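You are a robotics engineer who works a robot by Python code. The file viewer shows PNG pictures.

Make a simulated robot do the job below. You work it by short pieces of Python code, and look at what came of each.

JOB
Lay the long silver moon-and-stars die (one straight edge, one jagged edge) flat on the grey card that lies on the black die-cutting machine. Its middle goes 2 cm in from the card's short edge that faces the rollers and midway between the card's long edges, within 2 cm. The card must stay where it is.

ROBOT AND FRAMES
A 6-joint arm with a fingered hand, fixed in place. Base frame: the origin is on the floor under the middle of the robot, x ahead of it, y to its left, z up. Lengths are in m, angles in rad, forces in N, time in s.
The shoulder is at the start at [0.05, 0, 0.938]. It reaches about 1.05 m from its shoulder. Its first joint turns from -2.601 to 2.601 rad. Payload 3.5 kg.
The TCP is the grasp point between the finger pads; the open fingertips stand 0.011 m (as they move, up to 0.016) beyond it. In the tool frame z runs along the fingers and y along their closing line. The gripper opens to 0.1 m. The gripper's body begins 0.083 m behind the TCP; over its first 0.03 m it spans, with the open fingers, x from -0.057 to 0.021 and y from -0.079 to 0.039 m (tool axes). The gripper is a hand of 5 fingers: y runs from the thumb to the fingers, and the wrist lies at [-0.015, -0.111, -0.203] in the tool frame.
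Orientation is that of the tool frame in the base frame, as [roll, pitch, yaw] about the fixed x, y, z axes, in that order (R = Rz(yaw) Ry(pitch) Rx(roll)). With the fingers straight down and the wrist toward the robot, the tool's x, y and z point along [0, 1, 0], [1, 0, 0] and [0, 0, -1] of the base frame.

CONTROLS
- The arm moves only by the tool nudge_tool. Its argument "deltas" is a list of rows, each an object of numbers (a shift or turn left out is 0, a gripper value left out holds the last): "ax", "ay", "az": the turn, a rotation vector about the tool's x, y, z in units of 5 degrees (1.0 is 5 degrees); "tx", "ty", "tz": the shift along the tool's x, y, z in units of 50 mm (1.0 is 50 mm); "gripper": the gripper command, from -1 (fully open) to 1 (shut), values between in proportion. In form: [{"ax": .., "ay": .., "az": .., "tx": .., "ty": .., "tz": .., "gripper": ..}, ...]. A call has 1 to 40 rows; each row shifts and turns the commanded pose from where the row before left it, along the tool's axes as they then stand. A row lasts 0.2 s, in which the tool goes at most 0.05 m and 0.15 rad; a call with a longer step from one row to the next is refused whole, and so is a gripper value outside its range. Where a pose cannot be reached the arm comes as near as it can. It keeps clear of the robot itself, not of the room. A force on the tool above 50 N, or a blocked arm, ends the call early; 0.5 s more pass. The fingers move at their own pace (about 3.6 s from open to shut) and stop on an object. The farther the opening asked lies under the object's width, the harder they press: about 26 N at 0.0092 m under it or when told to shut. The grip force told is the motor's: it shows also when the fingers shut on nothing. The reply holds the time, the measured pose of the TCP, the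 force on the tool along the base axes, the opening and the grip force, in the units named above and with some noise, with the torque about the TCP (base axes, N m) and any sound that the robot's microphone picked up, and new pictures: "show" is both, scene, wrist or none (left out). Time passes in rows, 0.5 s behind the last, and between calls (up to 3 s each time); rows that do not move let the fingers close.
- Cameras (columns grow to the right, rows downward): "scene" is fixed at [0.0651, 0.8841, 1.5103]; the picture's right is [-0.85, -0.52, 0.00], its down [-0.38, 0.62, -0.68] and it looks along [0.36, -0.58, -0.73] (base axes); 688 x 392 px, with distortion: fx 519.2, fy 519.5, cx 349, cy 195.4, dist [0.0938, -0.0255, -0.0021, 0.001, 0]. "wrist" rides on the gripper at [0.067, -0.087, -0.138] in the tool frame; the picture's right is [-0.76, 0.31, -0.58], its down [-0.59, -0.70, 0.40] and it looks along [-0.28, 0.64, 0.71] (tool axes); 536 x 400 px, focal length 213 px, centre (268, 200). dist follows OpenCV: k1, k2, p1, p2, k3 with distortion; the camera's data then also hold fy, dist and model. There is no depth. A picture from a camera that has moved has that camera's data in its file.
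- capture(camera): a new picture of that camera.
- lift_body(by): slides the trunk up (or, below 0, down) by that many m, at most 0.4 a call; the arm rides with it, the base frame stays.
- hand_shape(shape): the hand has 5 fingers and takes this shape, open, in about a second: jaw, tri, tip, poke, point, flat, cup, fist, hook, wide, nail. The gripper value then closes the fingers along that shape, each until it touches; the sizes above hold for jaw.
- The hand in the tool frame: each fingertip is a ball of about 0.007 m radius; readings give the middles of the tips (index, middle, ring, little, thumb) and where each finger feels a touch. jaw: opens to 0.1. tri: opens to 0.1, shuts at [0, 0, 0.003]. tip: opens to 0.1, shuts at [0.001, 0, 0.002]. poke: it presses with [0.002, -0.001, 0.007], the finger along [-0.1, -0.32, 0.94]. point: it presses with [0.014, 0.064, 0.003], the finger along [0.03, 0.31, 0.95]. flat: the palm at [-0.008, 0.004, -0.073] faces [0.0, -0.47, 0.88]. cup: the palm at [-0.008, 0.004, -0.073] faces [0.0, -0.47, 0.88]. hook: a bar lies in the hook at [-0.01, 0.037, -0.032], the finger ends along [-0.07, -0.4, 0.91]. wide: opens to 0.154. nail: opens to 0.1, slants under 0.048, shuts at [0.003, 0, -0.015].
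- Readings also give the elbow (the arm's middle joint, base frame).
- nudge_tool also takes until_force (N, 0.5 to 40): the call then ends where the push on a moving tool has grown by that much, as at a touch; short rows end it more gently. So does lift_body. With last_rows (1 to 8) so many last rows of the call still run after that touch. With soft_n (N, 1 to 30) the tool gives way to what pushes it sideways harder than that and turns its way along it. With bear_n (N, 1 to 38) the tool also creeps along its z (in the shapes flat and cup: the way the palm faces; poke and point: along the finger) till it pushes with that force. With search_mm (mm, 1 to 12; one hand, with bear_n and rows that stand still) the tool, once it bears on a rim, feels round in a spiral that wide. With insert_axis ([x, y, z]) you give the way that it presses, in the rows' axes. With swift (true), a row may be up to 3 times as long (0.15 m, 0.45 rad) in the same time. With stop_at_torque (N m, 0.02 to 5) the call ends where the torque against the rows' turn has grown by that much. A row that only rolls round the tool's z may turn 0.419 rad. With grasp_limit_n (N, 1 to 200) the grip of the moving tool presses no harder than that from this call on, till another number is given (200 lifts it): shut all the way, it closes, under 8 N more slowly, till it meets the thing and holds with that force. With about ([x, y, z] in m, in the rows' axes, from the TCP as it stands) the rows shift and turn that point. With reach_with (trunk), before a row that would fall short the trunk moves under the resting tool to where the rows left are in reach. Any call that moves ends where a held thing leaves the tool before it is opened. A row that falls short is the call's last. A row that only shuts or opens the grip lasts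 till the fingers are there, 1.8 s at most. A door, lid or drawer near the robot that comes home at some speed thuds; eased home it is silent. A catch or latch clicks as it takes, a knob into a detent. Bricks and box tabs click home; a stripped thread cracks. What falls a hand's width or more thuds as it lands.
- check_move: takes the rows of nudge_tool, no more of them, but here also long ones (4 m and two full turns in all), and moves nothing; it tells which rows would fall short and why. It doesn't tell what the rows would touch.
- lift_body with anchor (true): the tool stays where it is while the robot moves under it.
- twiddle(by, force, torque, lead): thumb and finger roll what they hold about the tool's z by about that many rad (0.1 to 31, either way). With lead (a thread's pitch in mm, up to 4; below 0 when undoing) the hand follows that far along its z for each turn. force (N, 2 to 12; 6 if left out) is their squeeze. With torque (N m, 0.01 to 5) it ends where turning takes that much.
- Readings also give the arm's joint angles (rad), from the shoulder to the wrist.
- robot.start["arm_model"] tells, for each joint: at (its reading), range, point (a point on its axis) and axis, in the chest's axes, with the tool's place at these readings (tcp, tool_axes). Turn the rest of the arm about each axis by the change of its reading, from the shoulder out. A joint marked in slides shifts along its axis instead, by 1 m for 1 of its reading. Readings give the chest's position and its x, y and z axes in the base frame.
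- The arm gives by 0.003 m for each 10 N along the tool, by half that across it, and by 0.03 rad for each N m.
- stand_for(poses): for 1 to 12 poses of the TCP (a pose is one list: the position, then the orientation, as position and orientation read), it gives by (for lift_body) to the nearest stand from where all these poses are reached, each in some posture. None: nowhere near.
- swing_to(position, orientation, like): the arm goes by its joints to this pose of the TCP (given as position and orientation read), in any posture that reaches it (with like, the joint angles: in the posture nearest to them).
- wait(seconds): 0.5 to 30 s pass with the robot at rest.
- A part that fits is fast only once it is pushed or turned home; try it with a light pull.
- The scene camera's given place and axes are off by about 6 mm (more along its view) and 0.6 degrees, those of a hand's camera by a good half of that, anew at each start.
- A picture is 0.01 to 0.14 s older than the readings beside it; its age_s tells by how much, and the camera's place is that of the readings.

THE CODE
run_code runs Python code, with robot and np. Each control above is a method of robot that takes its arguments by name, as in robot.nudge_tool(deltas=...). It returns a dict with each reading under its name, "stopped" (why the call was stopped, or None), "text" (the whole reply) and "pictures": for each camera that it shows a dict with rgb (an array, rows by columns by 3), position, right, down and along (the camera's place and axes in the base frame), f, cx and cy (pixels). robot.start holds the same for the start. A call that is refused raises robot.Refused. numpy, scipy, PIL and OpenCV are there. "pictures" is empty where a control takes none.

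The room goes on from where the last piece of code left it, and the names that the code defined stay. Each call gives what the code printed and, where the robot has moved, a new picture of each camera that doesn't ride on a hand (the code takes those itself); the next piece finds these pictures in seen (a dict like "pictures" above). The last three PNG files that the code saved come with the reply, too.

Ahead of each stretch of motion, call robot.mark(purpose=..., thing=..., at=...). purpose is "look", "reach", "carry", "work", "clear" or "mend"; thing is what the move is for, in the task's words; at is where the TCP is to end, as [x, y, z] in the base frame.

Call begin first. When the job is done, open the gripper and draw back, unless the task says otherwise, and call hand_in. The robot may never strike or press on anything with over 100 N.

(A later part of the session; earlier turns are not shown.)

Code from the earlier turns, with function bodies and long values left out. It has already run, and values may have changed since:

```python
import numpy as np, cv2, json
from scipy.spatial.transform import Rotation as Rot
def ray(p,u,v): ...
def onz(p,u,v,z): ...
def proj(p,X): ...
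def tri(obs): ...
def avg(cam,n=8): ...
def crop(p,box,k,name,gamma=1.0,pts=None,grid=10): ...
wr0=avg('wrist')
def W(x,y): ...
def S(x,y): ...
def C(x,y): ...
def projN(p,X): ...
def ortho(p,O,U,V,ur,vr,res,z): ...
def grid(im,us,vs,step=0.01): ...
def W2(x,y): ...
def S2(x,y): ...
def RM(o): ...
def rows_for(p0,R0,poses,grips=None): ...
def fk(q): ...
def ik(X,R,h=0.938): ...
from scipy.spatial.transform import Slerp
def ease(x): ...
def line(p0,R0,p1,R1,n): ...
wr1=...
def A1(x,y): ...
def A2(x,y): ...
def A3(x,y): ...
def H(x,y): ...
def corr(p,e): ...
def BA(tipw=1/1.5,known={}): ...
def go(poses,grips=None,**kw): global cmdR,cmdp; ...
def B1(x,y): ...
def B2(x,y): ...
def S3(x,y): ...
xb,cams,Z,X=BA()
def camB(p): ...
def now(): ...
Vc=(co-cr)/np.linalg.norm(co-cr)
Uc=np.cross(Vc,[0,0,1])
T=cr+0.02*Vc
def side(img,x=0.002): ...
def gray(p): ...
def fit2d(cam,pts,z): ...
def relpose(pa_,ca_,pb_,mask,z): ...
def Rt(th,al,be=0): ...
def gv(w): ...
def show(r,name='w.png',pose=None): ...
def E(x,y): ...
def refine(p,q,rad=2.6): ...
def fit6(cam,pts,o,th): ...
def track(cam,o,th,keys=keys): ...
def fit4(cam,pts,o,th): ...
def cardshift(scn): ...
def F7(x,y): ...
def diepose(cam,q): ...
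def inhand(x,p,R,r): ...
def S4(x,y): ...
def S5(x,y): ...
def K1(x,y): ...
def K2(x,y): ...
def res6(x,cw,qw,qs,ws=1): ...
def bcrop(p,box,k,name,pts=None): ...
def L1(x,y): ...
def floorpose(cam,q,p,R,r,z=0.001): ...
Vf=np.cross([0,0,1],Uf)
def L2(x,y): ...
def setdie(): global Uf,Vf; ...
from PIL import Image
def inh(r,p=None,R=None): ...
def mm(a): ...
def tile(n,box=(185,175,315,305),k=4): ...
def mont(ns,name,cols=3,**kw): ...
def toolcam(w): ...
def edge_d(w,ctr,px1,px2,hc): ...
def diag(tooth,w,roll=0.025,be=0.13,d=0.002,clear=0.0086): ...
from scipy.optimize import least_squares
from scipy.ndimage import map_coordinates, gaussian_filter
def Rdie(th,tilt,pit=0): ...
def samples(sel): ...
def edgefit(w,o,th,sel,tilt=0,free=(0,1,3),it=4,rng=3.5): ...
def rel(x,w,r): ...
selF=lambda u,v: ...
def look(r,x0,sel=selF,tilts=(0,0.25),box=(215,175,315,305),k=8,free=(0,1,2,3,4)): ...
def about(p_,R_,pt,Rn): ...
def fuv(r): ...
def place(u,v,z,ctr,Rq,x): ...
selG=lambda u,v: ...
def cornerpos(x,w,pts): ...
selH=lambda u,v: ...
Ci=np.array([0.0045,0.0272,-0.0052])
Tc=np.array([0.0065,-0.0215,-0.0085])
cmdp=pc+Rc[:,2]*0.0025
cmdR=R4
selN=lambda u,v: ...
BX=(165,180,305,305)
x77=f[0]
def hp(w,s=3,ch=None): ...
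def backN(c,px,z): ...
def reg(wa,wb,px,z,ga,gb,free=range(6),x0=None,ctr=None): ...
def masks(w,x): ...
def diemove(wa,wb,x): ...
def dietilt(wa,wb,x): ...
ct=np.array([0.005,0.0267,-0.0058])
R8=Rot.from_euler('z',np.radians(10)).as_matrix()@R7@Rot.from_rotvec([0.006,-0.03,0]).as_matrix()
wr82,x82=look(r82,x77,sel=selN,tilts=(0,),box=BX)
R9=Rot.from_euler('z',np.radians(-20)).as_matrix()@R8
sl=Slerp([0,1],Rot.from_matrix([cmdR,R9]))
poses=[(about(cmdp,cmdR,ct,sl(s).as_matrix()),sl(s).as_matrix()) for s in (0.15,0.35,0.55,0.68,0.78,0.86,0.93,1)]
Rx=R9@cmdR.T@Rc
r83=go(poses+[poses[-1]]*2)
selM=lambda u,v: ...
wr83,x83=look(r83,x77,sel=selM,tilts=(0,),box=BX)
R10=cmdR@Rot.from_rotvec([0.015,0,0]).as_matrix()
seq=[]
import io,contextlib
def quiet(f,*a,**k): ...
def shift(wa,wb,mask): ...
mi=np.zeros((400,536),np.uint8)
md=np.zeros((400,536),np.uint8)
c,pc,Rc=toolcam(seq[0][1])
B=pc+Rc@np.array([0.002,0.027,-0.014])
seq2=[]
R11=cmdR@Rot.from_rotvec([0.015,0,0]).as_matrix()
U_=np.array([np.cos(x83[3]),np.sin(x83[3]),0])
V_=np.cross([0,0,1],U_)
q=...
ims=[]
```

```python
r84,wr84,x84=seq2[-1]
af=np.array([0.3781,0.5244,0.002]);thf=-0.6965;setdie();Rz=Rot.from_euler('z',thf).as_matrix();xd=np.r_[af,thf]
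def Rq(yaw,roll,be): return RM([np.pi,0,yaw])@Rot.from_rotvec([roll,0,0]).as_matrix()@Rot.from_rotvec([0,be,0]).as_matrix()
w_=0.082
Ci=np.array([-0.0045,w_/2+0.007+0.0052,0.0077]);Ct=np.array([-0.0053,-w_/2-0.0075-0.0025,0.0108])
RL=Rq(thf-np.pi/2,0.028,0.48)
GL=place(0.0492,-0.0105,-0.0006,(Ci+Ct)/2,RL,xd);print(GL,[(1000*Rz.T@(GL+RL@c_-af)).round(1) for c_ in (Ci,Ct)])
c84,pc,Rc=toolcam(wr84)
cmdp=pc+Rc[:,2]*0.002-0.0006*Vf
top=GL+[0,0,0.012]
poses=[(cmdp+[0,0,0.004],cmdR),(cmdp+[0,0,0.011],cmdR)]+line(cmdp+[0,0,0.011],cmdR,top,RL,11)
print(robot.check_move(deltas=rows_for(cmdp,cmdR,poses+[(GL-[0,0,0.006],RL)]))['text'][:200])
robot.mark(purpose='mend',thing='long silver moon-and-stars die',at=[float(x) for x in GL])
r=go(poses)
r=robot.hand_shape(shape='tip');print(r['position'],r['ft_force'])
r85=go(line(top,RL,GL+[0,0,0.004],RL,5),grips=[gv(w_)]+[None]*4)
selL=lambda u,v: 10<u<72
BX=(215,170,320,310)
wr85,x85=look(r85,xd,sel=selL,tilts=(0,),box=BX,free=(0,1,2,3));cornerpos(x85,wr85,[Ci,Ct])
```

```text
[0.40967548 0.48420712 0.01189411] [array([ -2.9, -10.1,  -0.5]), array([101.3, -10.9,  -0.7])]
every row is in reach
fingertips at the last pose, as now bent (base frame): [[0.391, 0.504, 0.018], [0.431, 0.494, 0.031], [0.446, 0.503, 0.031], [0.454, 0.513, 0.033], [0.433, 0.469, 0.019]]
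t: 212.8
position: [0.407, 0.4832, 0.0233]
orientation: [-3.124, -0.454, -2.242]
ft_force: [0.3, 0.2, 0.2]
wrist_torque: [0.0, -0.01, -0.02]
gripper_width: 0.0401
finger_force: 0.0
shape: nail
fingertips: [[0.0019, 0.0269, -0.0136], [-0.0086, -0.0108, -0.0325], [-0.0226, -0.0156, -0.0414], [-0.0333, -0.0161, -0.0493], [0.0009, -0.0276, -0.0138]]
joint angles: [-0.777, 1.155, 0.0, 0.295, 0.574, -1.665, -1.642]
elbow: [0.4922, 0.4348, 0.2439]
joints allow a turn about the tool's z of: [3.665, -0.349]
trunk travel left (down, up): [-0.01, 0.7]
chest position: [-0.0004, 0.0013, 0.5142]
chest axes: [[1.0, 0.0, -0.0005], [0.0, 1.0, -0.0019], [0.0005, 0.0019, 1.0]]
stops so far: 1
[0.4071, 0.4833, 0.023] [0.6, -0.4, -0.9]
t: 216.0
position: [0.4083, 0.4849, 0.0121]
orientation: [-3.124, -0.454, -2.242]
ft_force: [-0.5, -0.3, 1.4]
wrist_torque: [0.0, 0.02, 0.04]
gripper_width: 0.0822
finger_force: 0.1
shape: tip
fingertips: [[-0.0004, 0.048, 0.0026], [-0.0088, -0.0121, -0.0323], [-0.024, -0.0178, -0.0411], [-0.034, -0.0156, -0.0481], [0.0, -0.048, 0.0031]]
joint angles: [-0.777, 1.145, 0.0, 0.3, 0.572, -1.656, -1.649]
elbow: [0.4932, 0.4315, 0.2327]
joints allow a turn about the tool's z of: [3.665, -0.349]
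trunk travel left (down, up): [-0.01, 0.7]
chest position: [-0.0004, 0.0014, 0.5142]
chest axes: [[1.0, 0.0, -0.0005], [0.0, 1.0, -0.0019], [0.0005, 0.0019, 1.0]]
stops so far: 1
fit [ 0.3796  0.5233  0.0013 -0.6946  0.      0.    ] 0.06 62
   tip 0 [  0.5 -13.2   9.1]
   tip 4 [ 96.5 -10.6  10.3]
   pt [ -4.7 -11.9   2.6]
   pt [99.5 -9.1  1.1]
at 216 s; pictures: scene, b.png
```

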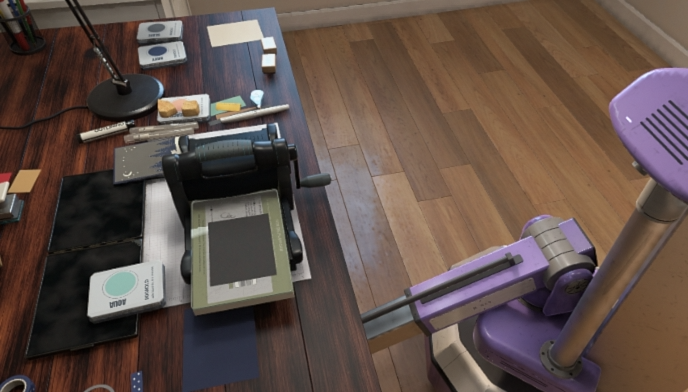

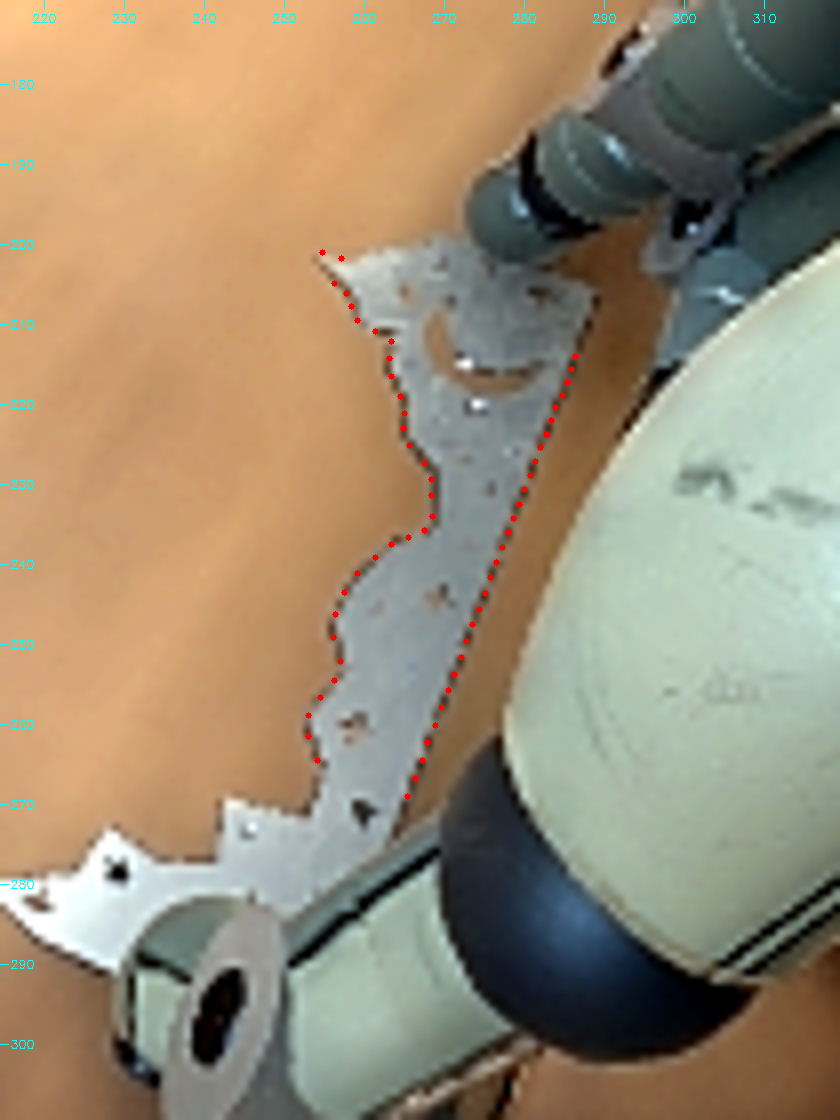

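```python
c85,pc,Rc=toolcam(wr85)
cmdp=pc.copy();cmdR=Slerp([0,1],Rot.from_matrix([Rc,RM(r85['orientation'])]))(0.5).as_matrix()
af=x85[:3].copy();thf=x85[3];setdie();Rz=Rot.from_euler('z',thf).as_matrix()
RL=Rq(thf-np.pi/2,0.027,0.48)
GL=place(0.0492,-0.0105,-0.0006,(Ci+Ct)/2,RL,x85)
poses=[(GL+[0,0,z],RL) for z in (0.003,0.002,0.001,0,-0.0008,-0.0008,-0.0008)]
r86=go(poses)
selL=lambda u,v: 10<u<72 or (u>=72 and u<96 and v<-8)
wr86,x86=look(r86,x85,sel=selL,tilts=(0,),box=BX,free=(0,1,2,3));cornerpos(x86,wr86,[Ci,Ct]);fuv(r86)
def split(r):
    R_=RM(r['orientation']);F=np.array(r.get('mean force') or r['ft_force']);T_=np.array(r['wrist_torque']);ax=np.cross(R_[:,1],[0,0,1]);print('   load centre y (mm)',round(1000*(T_@ax)/F[2],1))
split(r86)
```

```text
t: 217.7
position: [0.4074, 0.4839, 0.0105]
orientation: [-3.114, -0.466, -2.253]
ft_force: [-1.3, 0.2, 1.2]
mean force: [0.22, 0.84, 2.12]
wrist_torque: [-0.08, -0.06, -0.03]
gripper_width: 0.0825
finger_force: 0.1
shape: tip
fingertips: [[-0.0004, 0.048, 0.0026], [-0.0088, -0.0121, -0.0323], [-0.024, -0.0178, -0.0411], [-0.034, -0.0156, -0.0481], [-0.0006, -0.0488, 0.0021]]
touch: [-, -, -, -, [-0.0053, -0.0524, 0.0105]]
joint angles: [-0.777, 1.141, 0.0, 0.302, 0.569, -1.656, -1.635]
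elbow: [0.4905, 0.4371, 0.2307]
joints allow a turn about the tool's z of: [3.665, -0.349]
trunk travel left (down, up): [-0.01, 0.7]
chest position: [-0.0005, 0.0013, 0.5142]
chest axes: [[1.0, 0.0, -0.0004], [0.0, 1.0, -0.0018], [0.0004, 0.0018, 1.0]]
stops so far: 1
fit [ 0.3783  0.5246  0.0009 -0.6975  0.      0.    ] 0.11 84
   tip 0 [  2.  -13.8   7.9]
   tip 4 [ 98.7 -10.6  10.4]
   touch 4 [102.5 -10.1   0.9]
   pt [ -3.1 -12.6   1.4]
   pt [101.2 -10.2   0.6]
   F on tool (u,v,z) [-0.37  0.79  2.12]
   load centre y (mm) -45.6
at 218 s; pictures: scene, b.png
```

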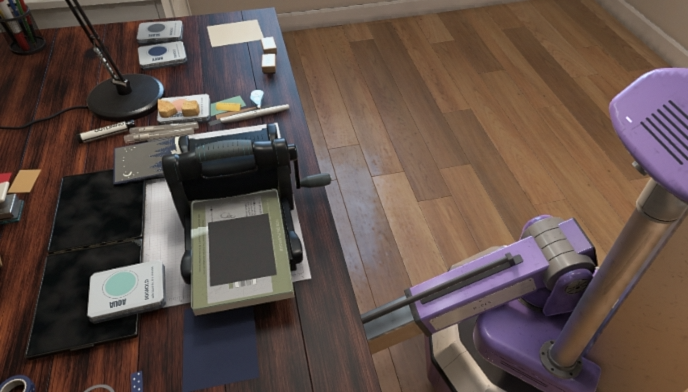

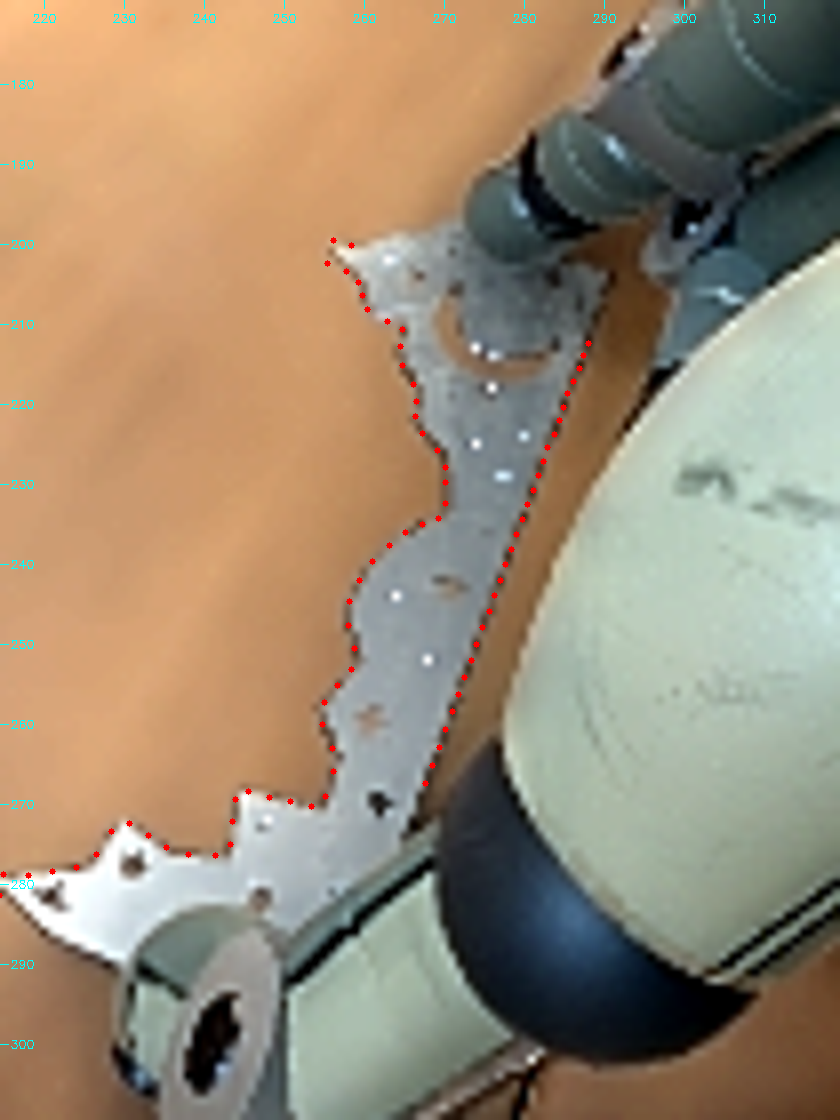

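```python
R2=Rq(thf-np.pi/2-0.014,0.034,0.48);q2=about(cmdp,cmdR,Ct,R2)-[0,0,0.001]
r87=go([(q2,R2)]*3)
wr87,x87=look(r87,x86,sel=selL,tilts=(0,),box=BX,free=(0,1,2,3));cornerpos(x87,wr87,[Ci,Ct]);fuv(r87);split(r87)
```

```text
t: 218.5
position: [0.409, 0.4838, 0.0108]
orientation: [-3.102, -0.458, -2.272]
ft_force: [-0.8, 1.0, 5.3]
mean force: [-0.32, 1.18, 5.33]
wrist_torque: [-0.15, -0.17, 0.03]
gripper_width: 0.0835
finger_force: 0.0
shape: tip
fingertips: [[-0.0004, 0.048, 0.0026], [-0.0088, -0.0121, -0.0323], [-0.024, -0.0178, -0.0411], [-0.034, -0.0156, -0.0481], [0.001, -0.0488, 0.003]]
touch: [-, -, -, -, [-0.0039, -0.0521, 0.0115]]
joint angles: [-0.778, 1.143, 0.0, 0.3, 0.565, -1.642, -1.623]
elbow: [0.4918, 0.434, 0.2311]
joints allow a turn about the tool's z of: [3.491, -0.349]
trunk travel left (down, up): [-0.01, 0.7]
chest position: [-0.0006, 0.0012, 0.5143]
chest axes: [[1.0, 0.0, -0.0003], [0.0, 1.0, -0.0016], [0.0003, 0.0016, 1.0]]
stops so far: 1
fit [ 3.783e-01  5.242e-01  6.000e-04 -7.010e-01  0.000e+00  0.000e+00] 0.11 84
   tip 0 [  2.1 -11.4   7. ]
   tip 4 [ 98.8 -11.1  10.6]
   touch 4 [102.5 -10.4   0.9]
   pt [ -2.9 -10.1   0.4]
   pt [101.3  -8.9   0.9]
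   F on tool (u,v,z) [-1.    0.7   5.33]
   load centre y (mm) -42.5
at 219 s; pictures: scene, b.png
```

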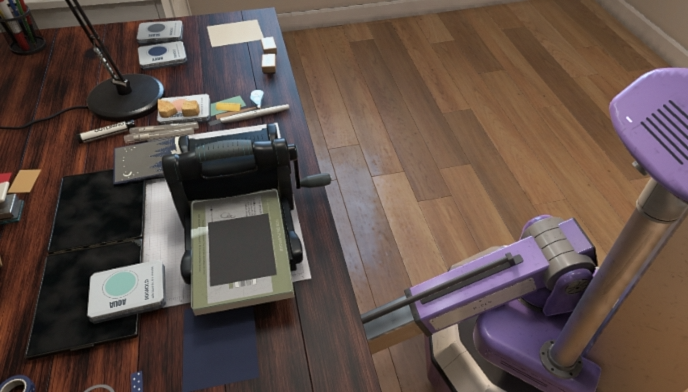

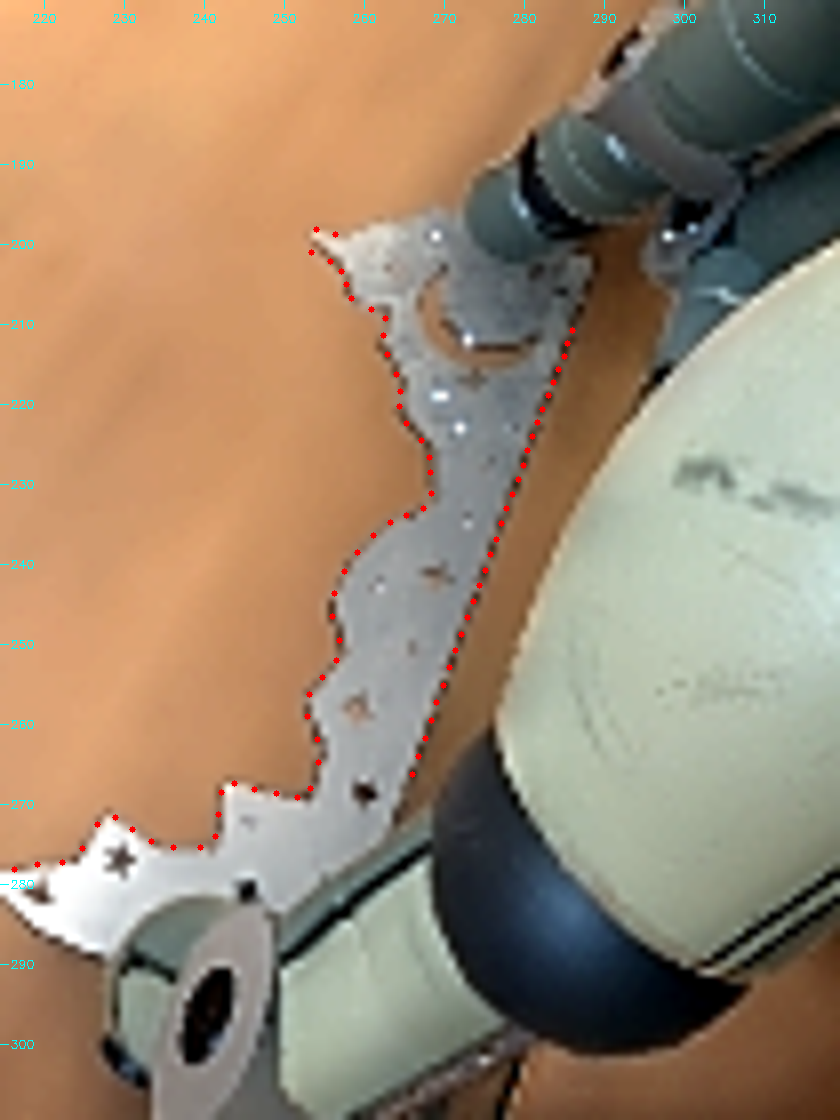

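```python
R2=Rq(thf-np.pi/2-0.014,0.046,0.48);q2=about(cmdp,cmdR,Ct,R2)
r88=go([(q2,R2)]*3)
wr88,x88=look(r88,x86,sel=selL,tilts=(0,),box=BX,free=(0,1,2,3));cornerpos(x88,wr88,[Ci,Ct]);fuv(r88);split(r88)
```

```text
t: 219.6
position: [0.4078, 0.4849, 0.0101]
orientation: [-3.095, -0.463, -2.275]
ft_force: [0.5, 1.3, 5.0]
mean force: [0.23, 0.07, 4.3]
wrist_torque: [0.02, -0.03, -0.01]
gripper_width: 0.0882
finger_force: 5.2
shape: tip
fingertips: [[-0.0004, 0.048, 0.0026], [-0.0088, -0.0121, -0.0323], [-0.024, -0.0178, -0.0411], [-0.034, -0.0156, -0.0481], [-0.0006, -0.049, 0.0015]]
touch: [[-0.0048, 0.0512, 0.0062], -, -, -, [-0.0048, -0.052, 0.0106]]
joint angles: [-0.778, 1.143, 0.0, 0.3, 0.562, -1.641, -1.62]
elbow: [0.4886, 0.4348, 0.2329]
joints allow a turn about the tool's z of: [3.491, -0.349]
trunk travel left (down, up): [-0.01, 0.7]
chest position: [-0.0005, 0.0012, 0.5142]
chest axes: [[1.0, 0.0, -0.0003], [0.0, 1.0, -0.0016], [0.0003, 0.0016, 1.0]]
stops so far: 1
fit [ 3.788e-01  5.224e-01  3.000e-04 -6.987e-01  0.000e+00  0.000e+00] 0.11 84
   tip 0 [  1.6 -11.8   6.1]
   tip 4 [98.4 -9.8 10.9]
   touch 0 [-1.4 -9.5  0.8]
   touch 4 [101.8 -10.    1. ]
   pt [ -3.4 -10.4  -0.5]
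   pt [100.9  -9.7   0.5]
   F on tool (u,v,z) [0.13 0.2  4.3 ]
   load centre y (mm) -2.5
at 220 s; pictures: scene, b.png
```

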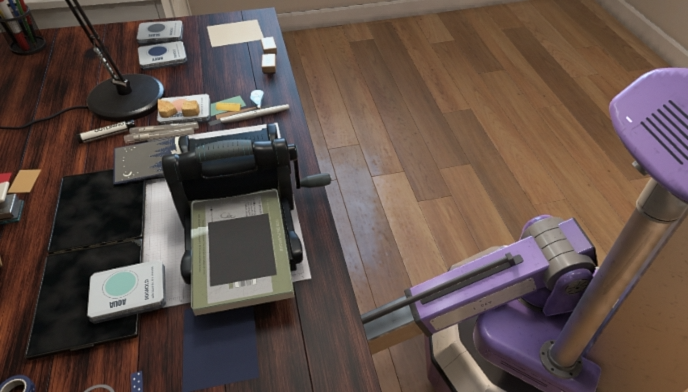

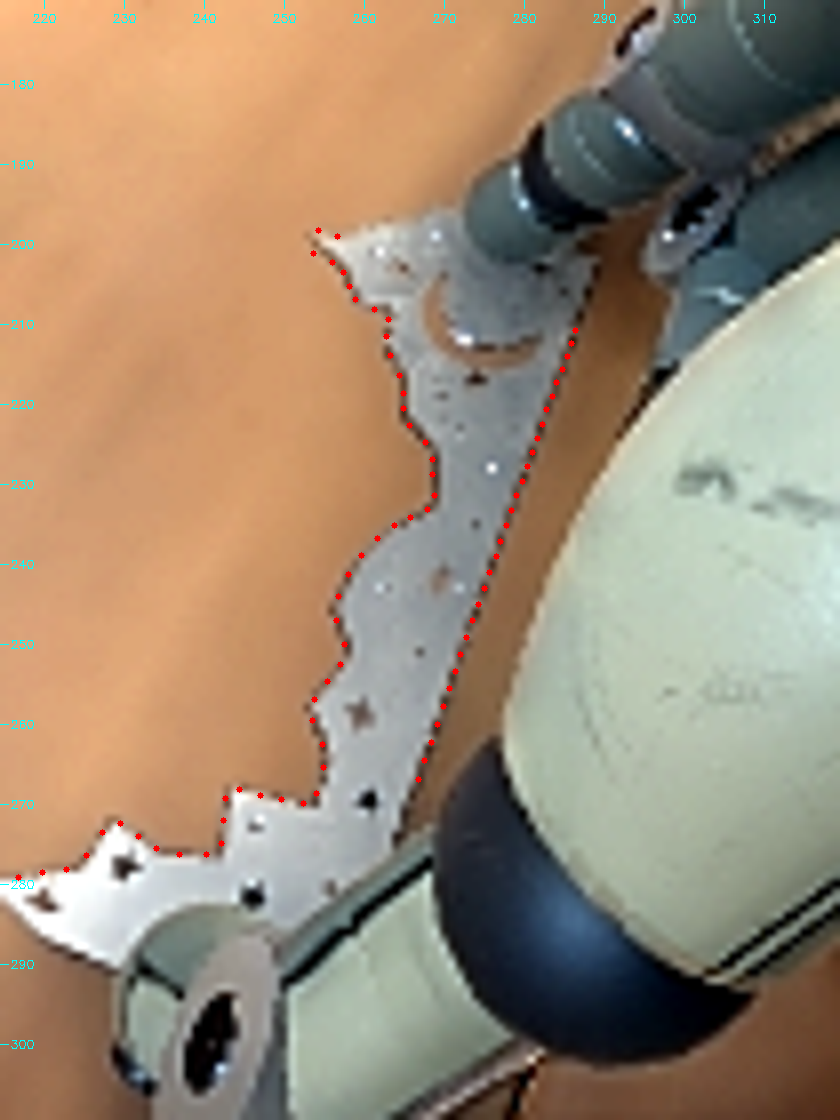

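```python
r89=go([(cmdp.copy(),cmdR)]*4,grips=[1,None,None,None],grasp_limit_n=8)
wr89,x89=look(r89,x88,sel=selL,tilts=(0,),box=BX,free=(0,1,2,3));fuv(r89);split(r89)
```

```text
t: 221.0
position: [0.409, 0.4846, 0.0099]
orientation: [-3.094, -0.463, -2.274]
ft_force: [1.1, 0.2, 7.8]
mean force: [0.89, 0.02, 6.62]
wrist_torque: [-0.07, -0.09, 0.06]
gripper_width: 0.0798
finger_force: 7.8
shape: tip
fingertips: [[0.0008, 0.0439, 0.0024], [-0.0079, -0.0161, -0.0472], [-0.0228, -0.0204, -0.0533], [-0.0313, -0.0172, -0.0618], [0.0013, -0.0441, 0.003]]
touch: [[-0.0044, 0.0494, 0.0079], -, -, -, [-0.0045, -0.0468, 0.0123]]
joint angles: [-0.78, 1.143, 0.0, 0.3, 0.56, -1.642, -1.62]
elbow: [0.4917, 0.4361, 0.2309]
joints allow a turn about the tool's z of: [3.491, -0.349]
trunk travel left (down, up): [-0.01, 0.7]
chest position: [-0.0006, 0.0012, 0.5142]
chest axes: [[1.0, 0.0, -0.0002], [0.0, 1.0, -0.0015], [0.0002, 0.0015, 1.0]]
stops so far: 1
fit [ 0.3774  0.5239 -0.     -0.6939  0.      0.    ] 0.11 84
   tip 0 [  6.  -12.1   7.4]
   tip 4 [ 94.  -11.6  10.8]
   touch 0 [ 0.8 -9.9 -0. ]
   touch 4 [ 97.1 -10.5   0. ]
   F on tool (u,v,z) [0.67 0.59 6.62]
   load centre y (mm) -17.2
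at 221 s; pictures: scene, b.png
```

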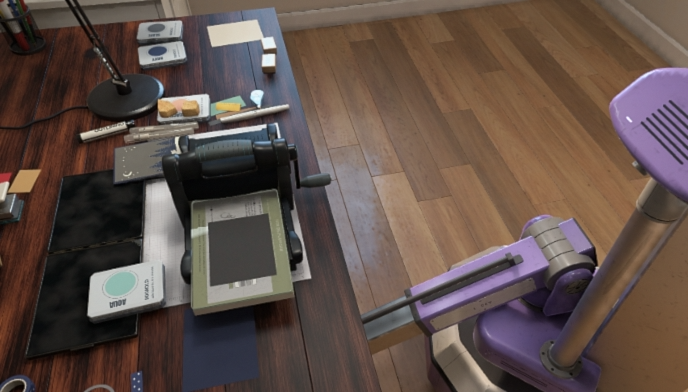

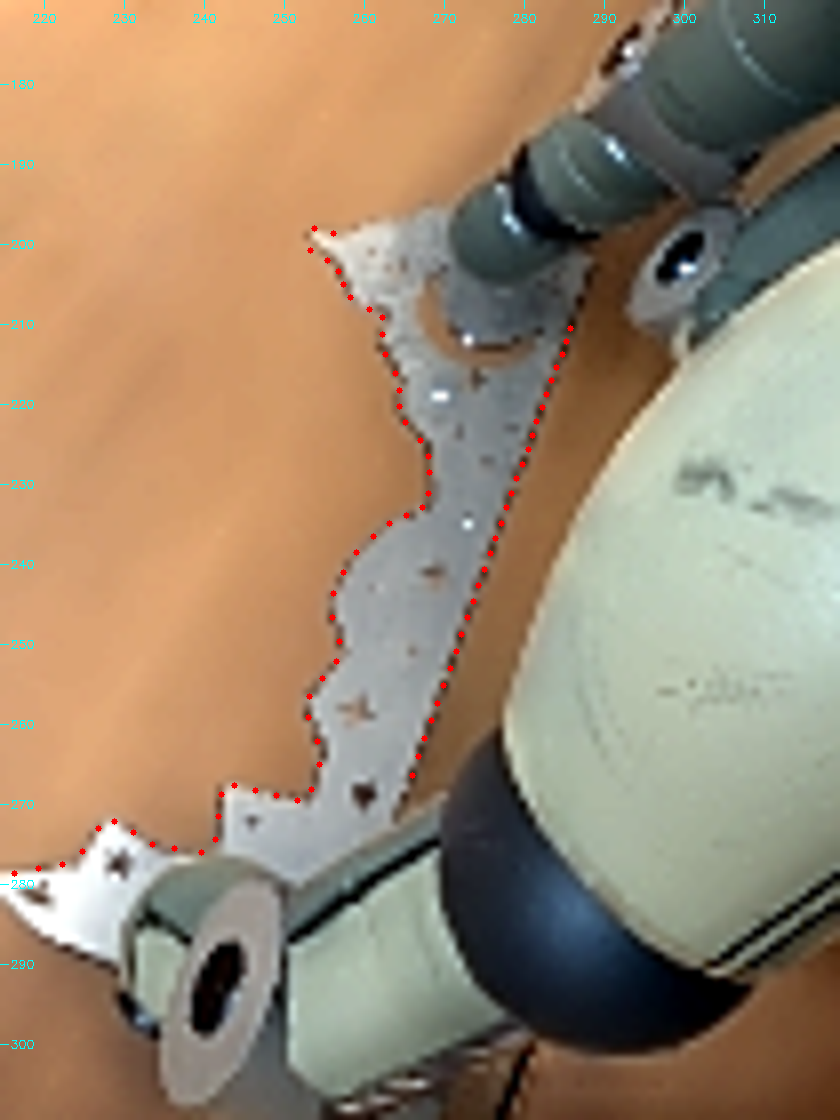

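```python
q=cmdp.copy()
r90=go([(q+[0,0,z],cmdR) for z in (0.0008,0.0016,0.0024,0.0034,0.0048,0.0065,0.008)])
wr90,x90=look(r90,x89,sel=selL,tilts=(0,),box=BX,free=(0,1,2,3));fuv(r90)
```

```text
t: 222.5
position: [0.4099, 0.4839, 0.0138]
orientation: [-3.098, -0.464, -2.274]
ft_force: [0.1, 0.0, -0.9]
wrist_torque: [0.0, -0.03, 0.03]
gripper_width: 0.0797
finger_force: 7.9
shape: tip
fingertips: [[-0.0007, 0.0449, 0.0026], [-0.0082, -0.0146, -0.049], [-0.0228, -0.0203, -0.0552], [-0.0319, -0.0171, -0.063], [-0.0001, -0.0455, 0.0034]]
touch: [[-0.0043, 0.0493, 0.0075], -, -, -, [-0.0049, -0.047, 0.0117]]
joint angles: [-0.778, 1.148, 0.0, 0.298, 0.562, -1.646, -1.618]
elbow: [0.4905, 0.4353, 0.2365]
joints allow a turn about the tool's z of: [3.665, 0.0]
trunk travel left (down, up): [-0.01, 0.7]
chest position: [-0.0004, 0.0014, 0.5142]
chest axes: [[1.0, 0.0, -0.0005], [0.0, 1.0, -0.0019], [0.0005, 0.0019, 1.0]]
stops so far: 1
fit [ 0.3789  0.5253  0.0031 -0.6957  0.      0.    ] 0.3 72
   tip 0 [  5.2 -11.3   8. ]
   tip 4 [ 95.6 -11.1  11.1]
   touch 0 [  1.  -10.3   1.8]
   touch 4 [ 97.4 -10.5   1.6]
   F on tool (u,v,z) [ 0.08  0.06 -0.9 ]
at 223 s; pictures: scene, b.png
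```

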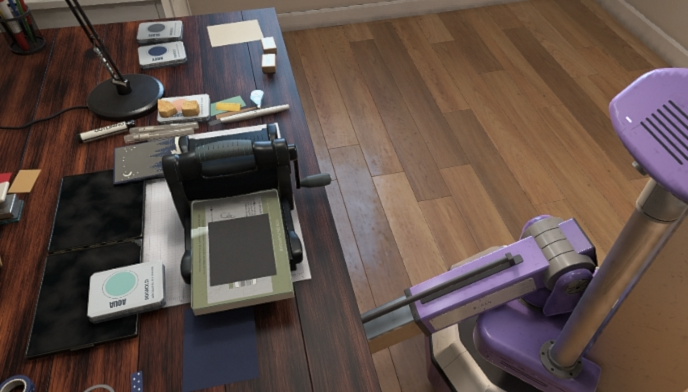

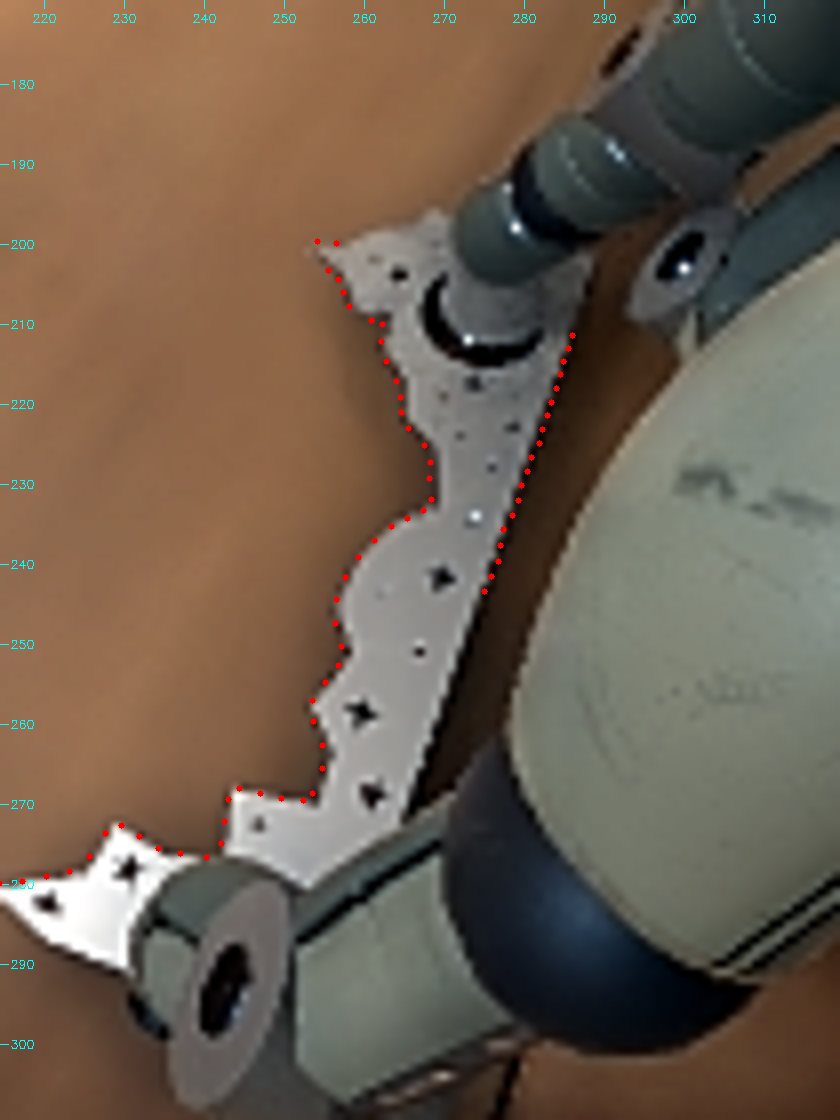

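```python
am=robot.start['arm_model']
scN=avg('scene',16)
def W(u,v,z): return np.r_[(T+u*Uc+v*Vc)[:2],z]
crop(scN,(150,110,350,330),5,'a.png',0.55,pts=[proj(cams['s'],T)])
crop(wr1,(140,0,420,220),4,'b.png',0.5,pts=[proj(cams['w1'],T)])
crop(wr0,(230,70,400,200),7,'c.png',0.5,pts=[proj(cams['w0'],T)])
for k_ in cams: print(k_,(np.array([(cams[k_]['position']-T)@Uc,(cams[k_]['position']-T)@Vc,cams[k_]['position'][2]])).round(3))
```

```text
s [-0.052  0.603  1.504]
w0 [-0.304  0.451  1.121]
w1 [-0.043  0.258  0.98 ]
w2 [-0.042  0.248  0.898]
at 223 s; pictures: a.png, b.png, c.png
```

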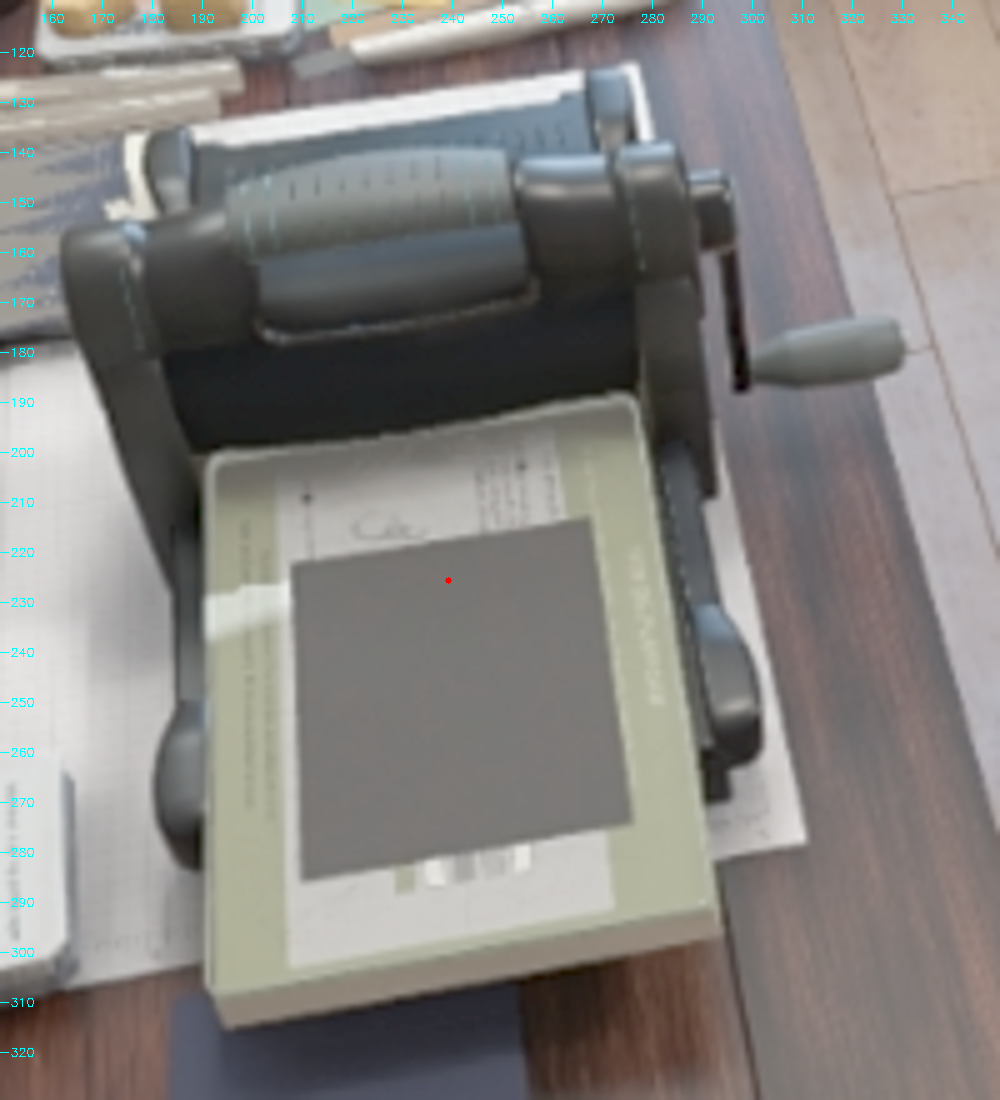

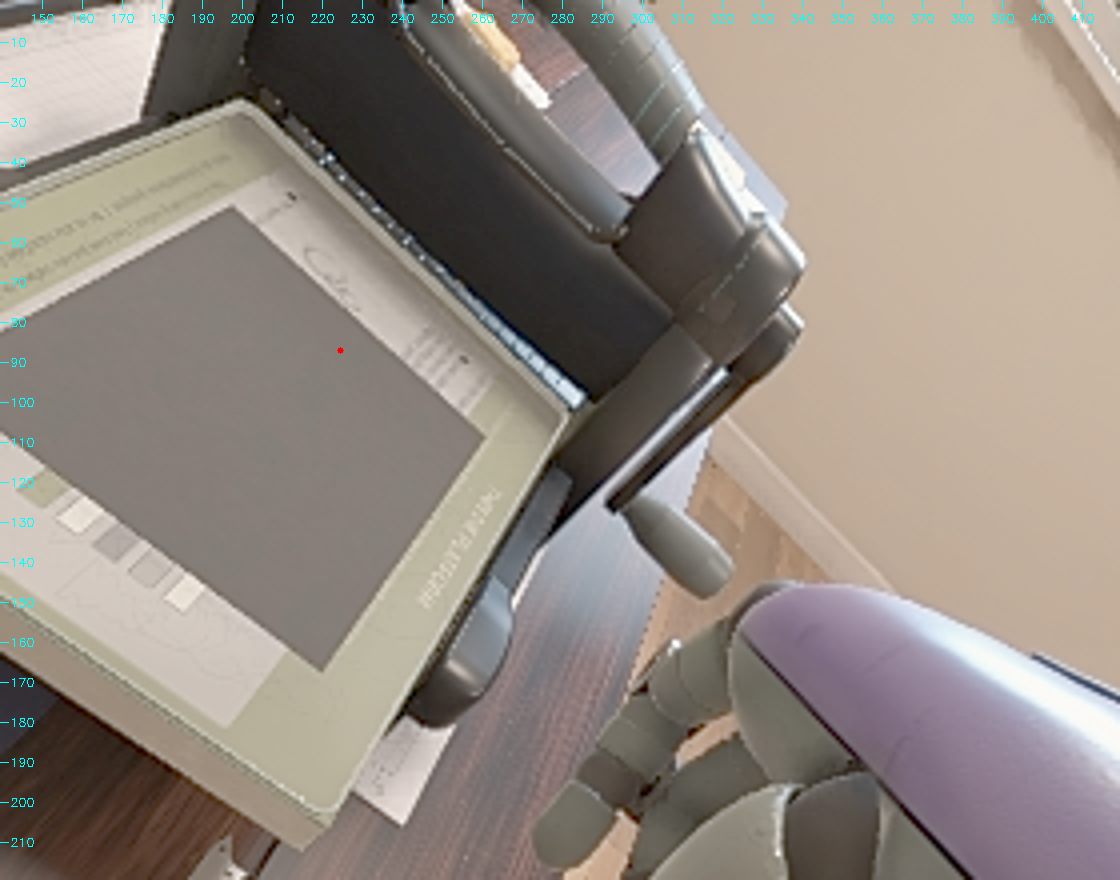

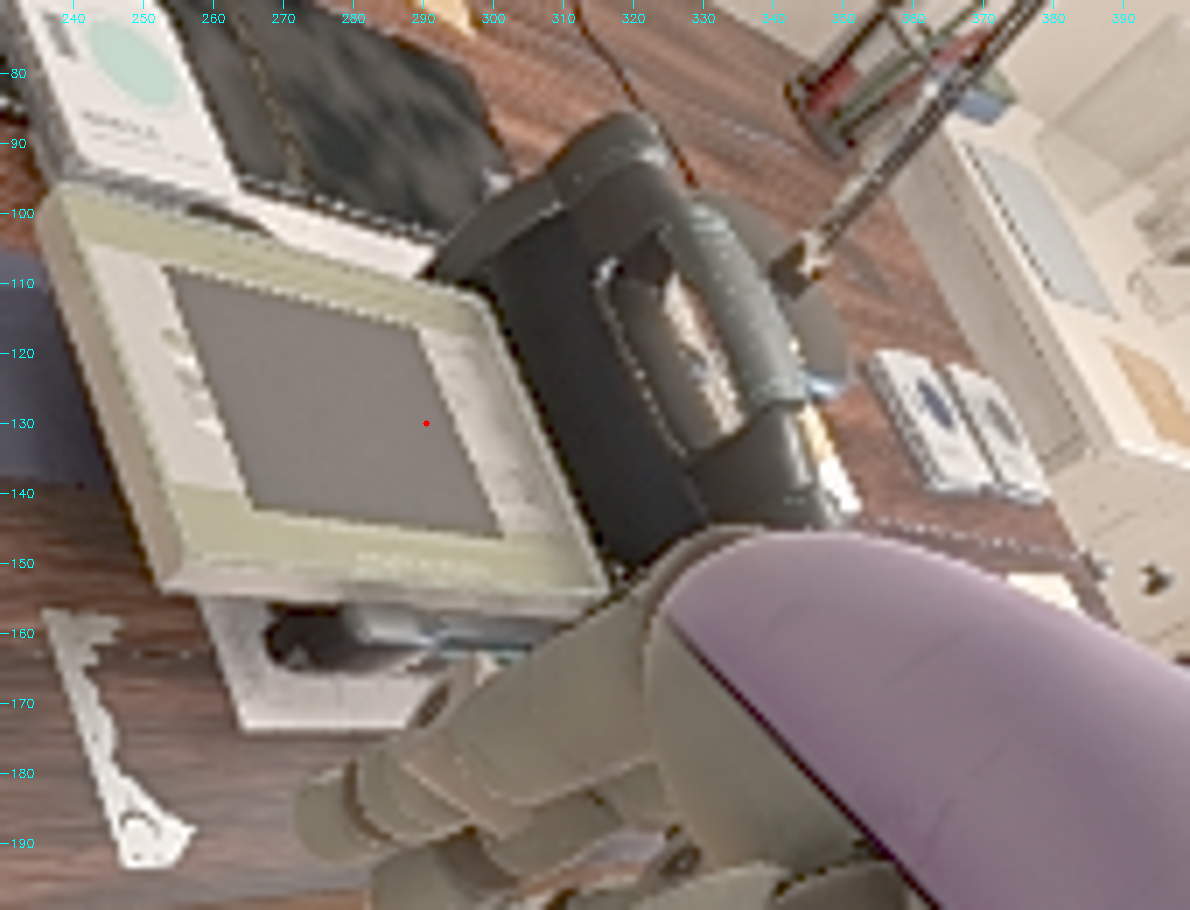

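```python
def tri(d):
    A=np.zeros((3,3));b=np.zeros(3);rs=[ray(cams[k_],*v) for k_,v in d.items()]
    for o,dd in rs:
        dd=dd/np.linalg.norm(dd);M=np.eye(3)-np.outer(dd,dd);A+=M;b+=M@o
    X=np.linalg.solve(A,b);e=[np.linalg.norm(proj(cams[k_],X)-v).round(1) for k_,v in d.items()]
    return np.round([(X-T)@Uc,(X-T)@Vc,X[2]],3),e
for nm,d in {'open near':dict(s=(256.5,168),w1=(294,58),w0=(328,135)),'open far':dict(s=(201,176),w0=(315,109)),'grip near':dict(s=(252.5,142),w1=(313.5,31),w0=(343,127)),
 'kink near':dict(s=(277.5,165),w1=(308,79)),'kink far':dict(s=(180,181),w0=(310,99)),'cheek foot':dict(s=(281,199),w1=(279,116)),'plat':dict(s=(276.5,189),w1=(281,103),w0=(316,154)),
 'cheek top near':dict(s=(284,139),w1=(340,63)),'cheek top far':dict(s=(164,157),w0=(320,86)),'crank end':dict(s=(330,178),w1=(320,145)),'knob':dict(s=(294,232),w1=(263,145))}.items(): print(nm,*tri(d))
cs=[onz(cams['s'],*q,0.8105) for q in ((207.7,222.4),(267.5,212.8),(276.3,273.6),(209.8,286.2))]
print(np.round(cs,4))
Ue=(cs[0]-cs[1]+cs[3]-cs[2]);Ue/=np.linalg.norm(Ue);Ve=np.cross([0,0,1],Ue);T2=(cs[0]+cs[1])/2+0.02*Ve
print(T2,np.degrees(np.arctan2(Ue[1],Ue[0])),np.degrees(np.arctan2(*(cs[3]+cs[2]-cs[0]-cs[1])[1::-1])))
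```

```text
open near [-0.046 -0.076  0.867] [np.float64(0.2), np.float64(1.0), np.float64(0.4)]
open far [ 0.05  -0.086  0.859] [np.float64(0.2), np.float64(0.1)]
grip near [-0.045 -0.103  0.901] [np.float64(1.6), np.float64(1.5), np.float64(0.8)]
kink near [-0.081 -0.083  0.86 ] [np.float64(1.1), np.float64(1.3)]
kink far [ 0.085 -0.081  0.86 ] [np.float64(0.0), np.float64(0.0)]
cheek foot [-0.08  -0.052  0.803] [np.float64(0.4), np.float64(0.5)]
plat [-0.073 -0.072  0.811] [np.float64(0.8), np.float64(0.8), np.float64(0.1)]
cheek top near [-0.101 -0.105  0.898] [np.float64(0.5), np.float64(0.6)]
cheek top far [ 0.103 -0.101  0.898] [np.float64(2.0), np.float64(1.2)]
crank end [-0.179 -0.098  0.79 ] [np.float64(0.5), np.float64(0.5)]
knob [-0.087  0.02   0.794] [np.float64(2.4), np.float64(3.1)]
[[0.5831 0.5152 0.8105]
 [0.5091 0.4436 0.8105]
 [0.4177 0.5383 0.8105]
 [0.4916 0.6108 0.8105]]
[0.53217007 0.49373561 0.8105    ] 44.259139019819386 133.8819756240091
at 223 s; pictures: none, as the robot has not moved
```

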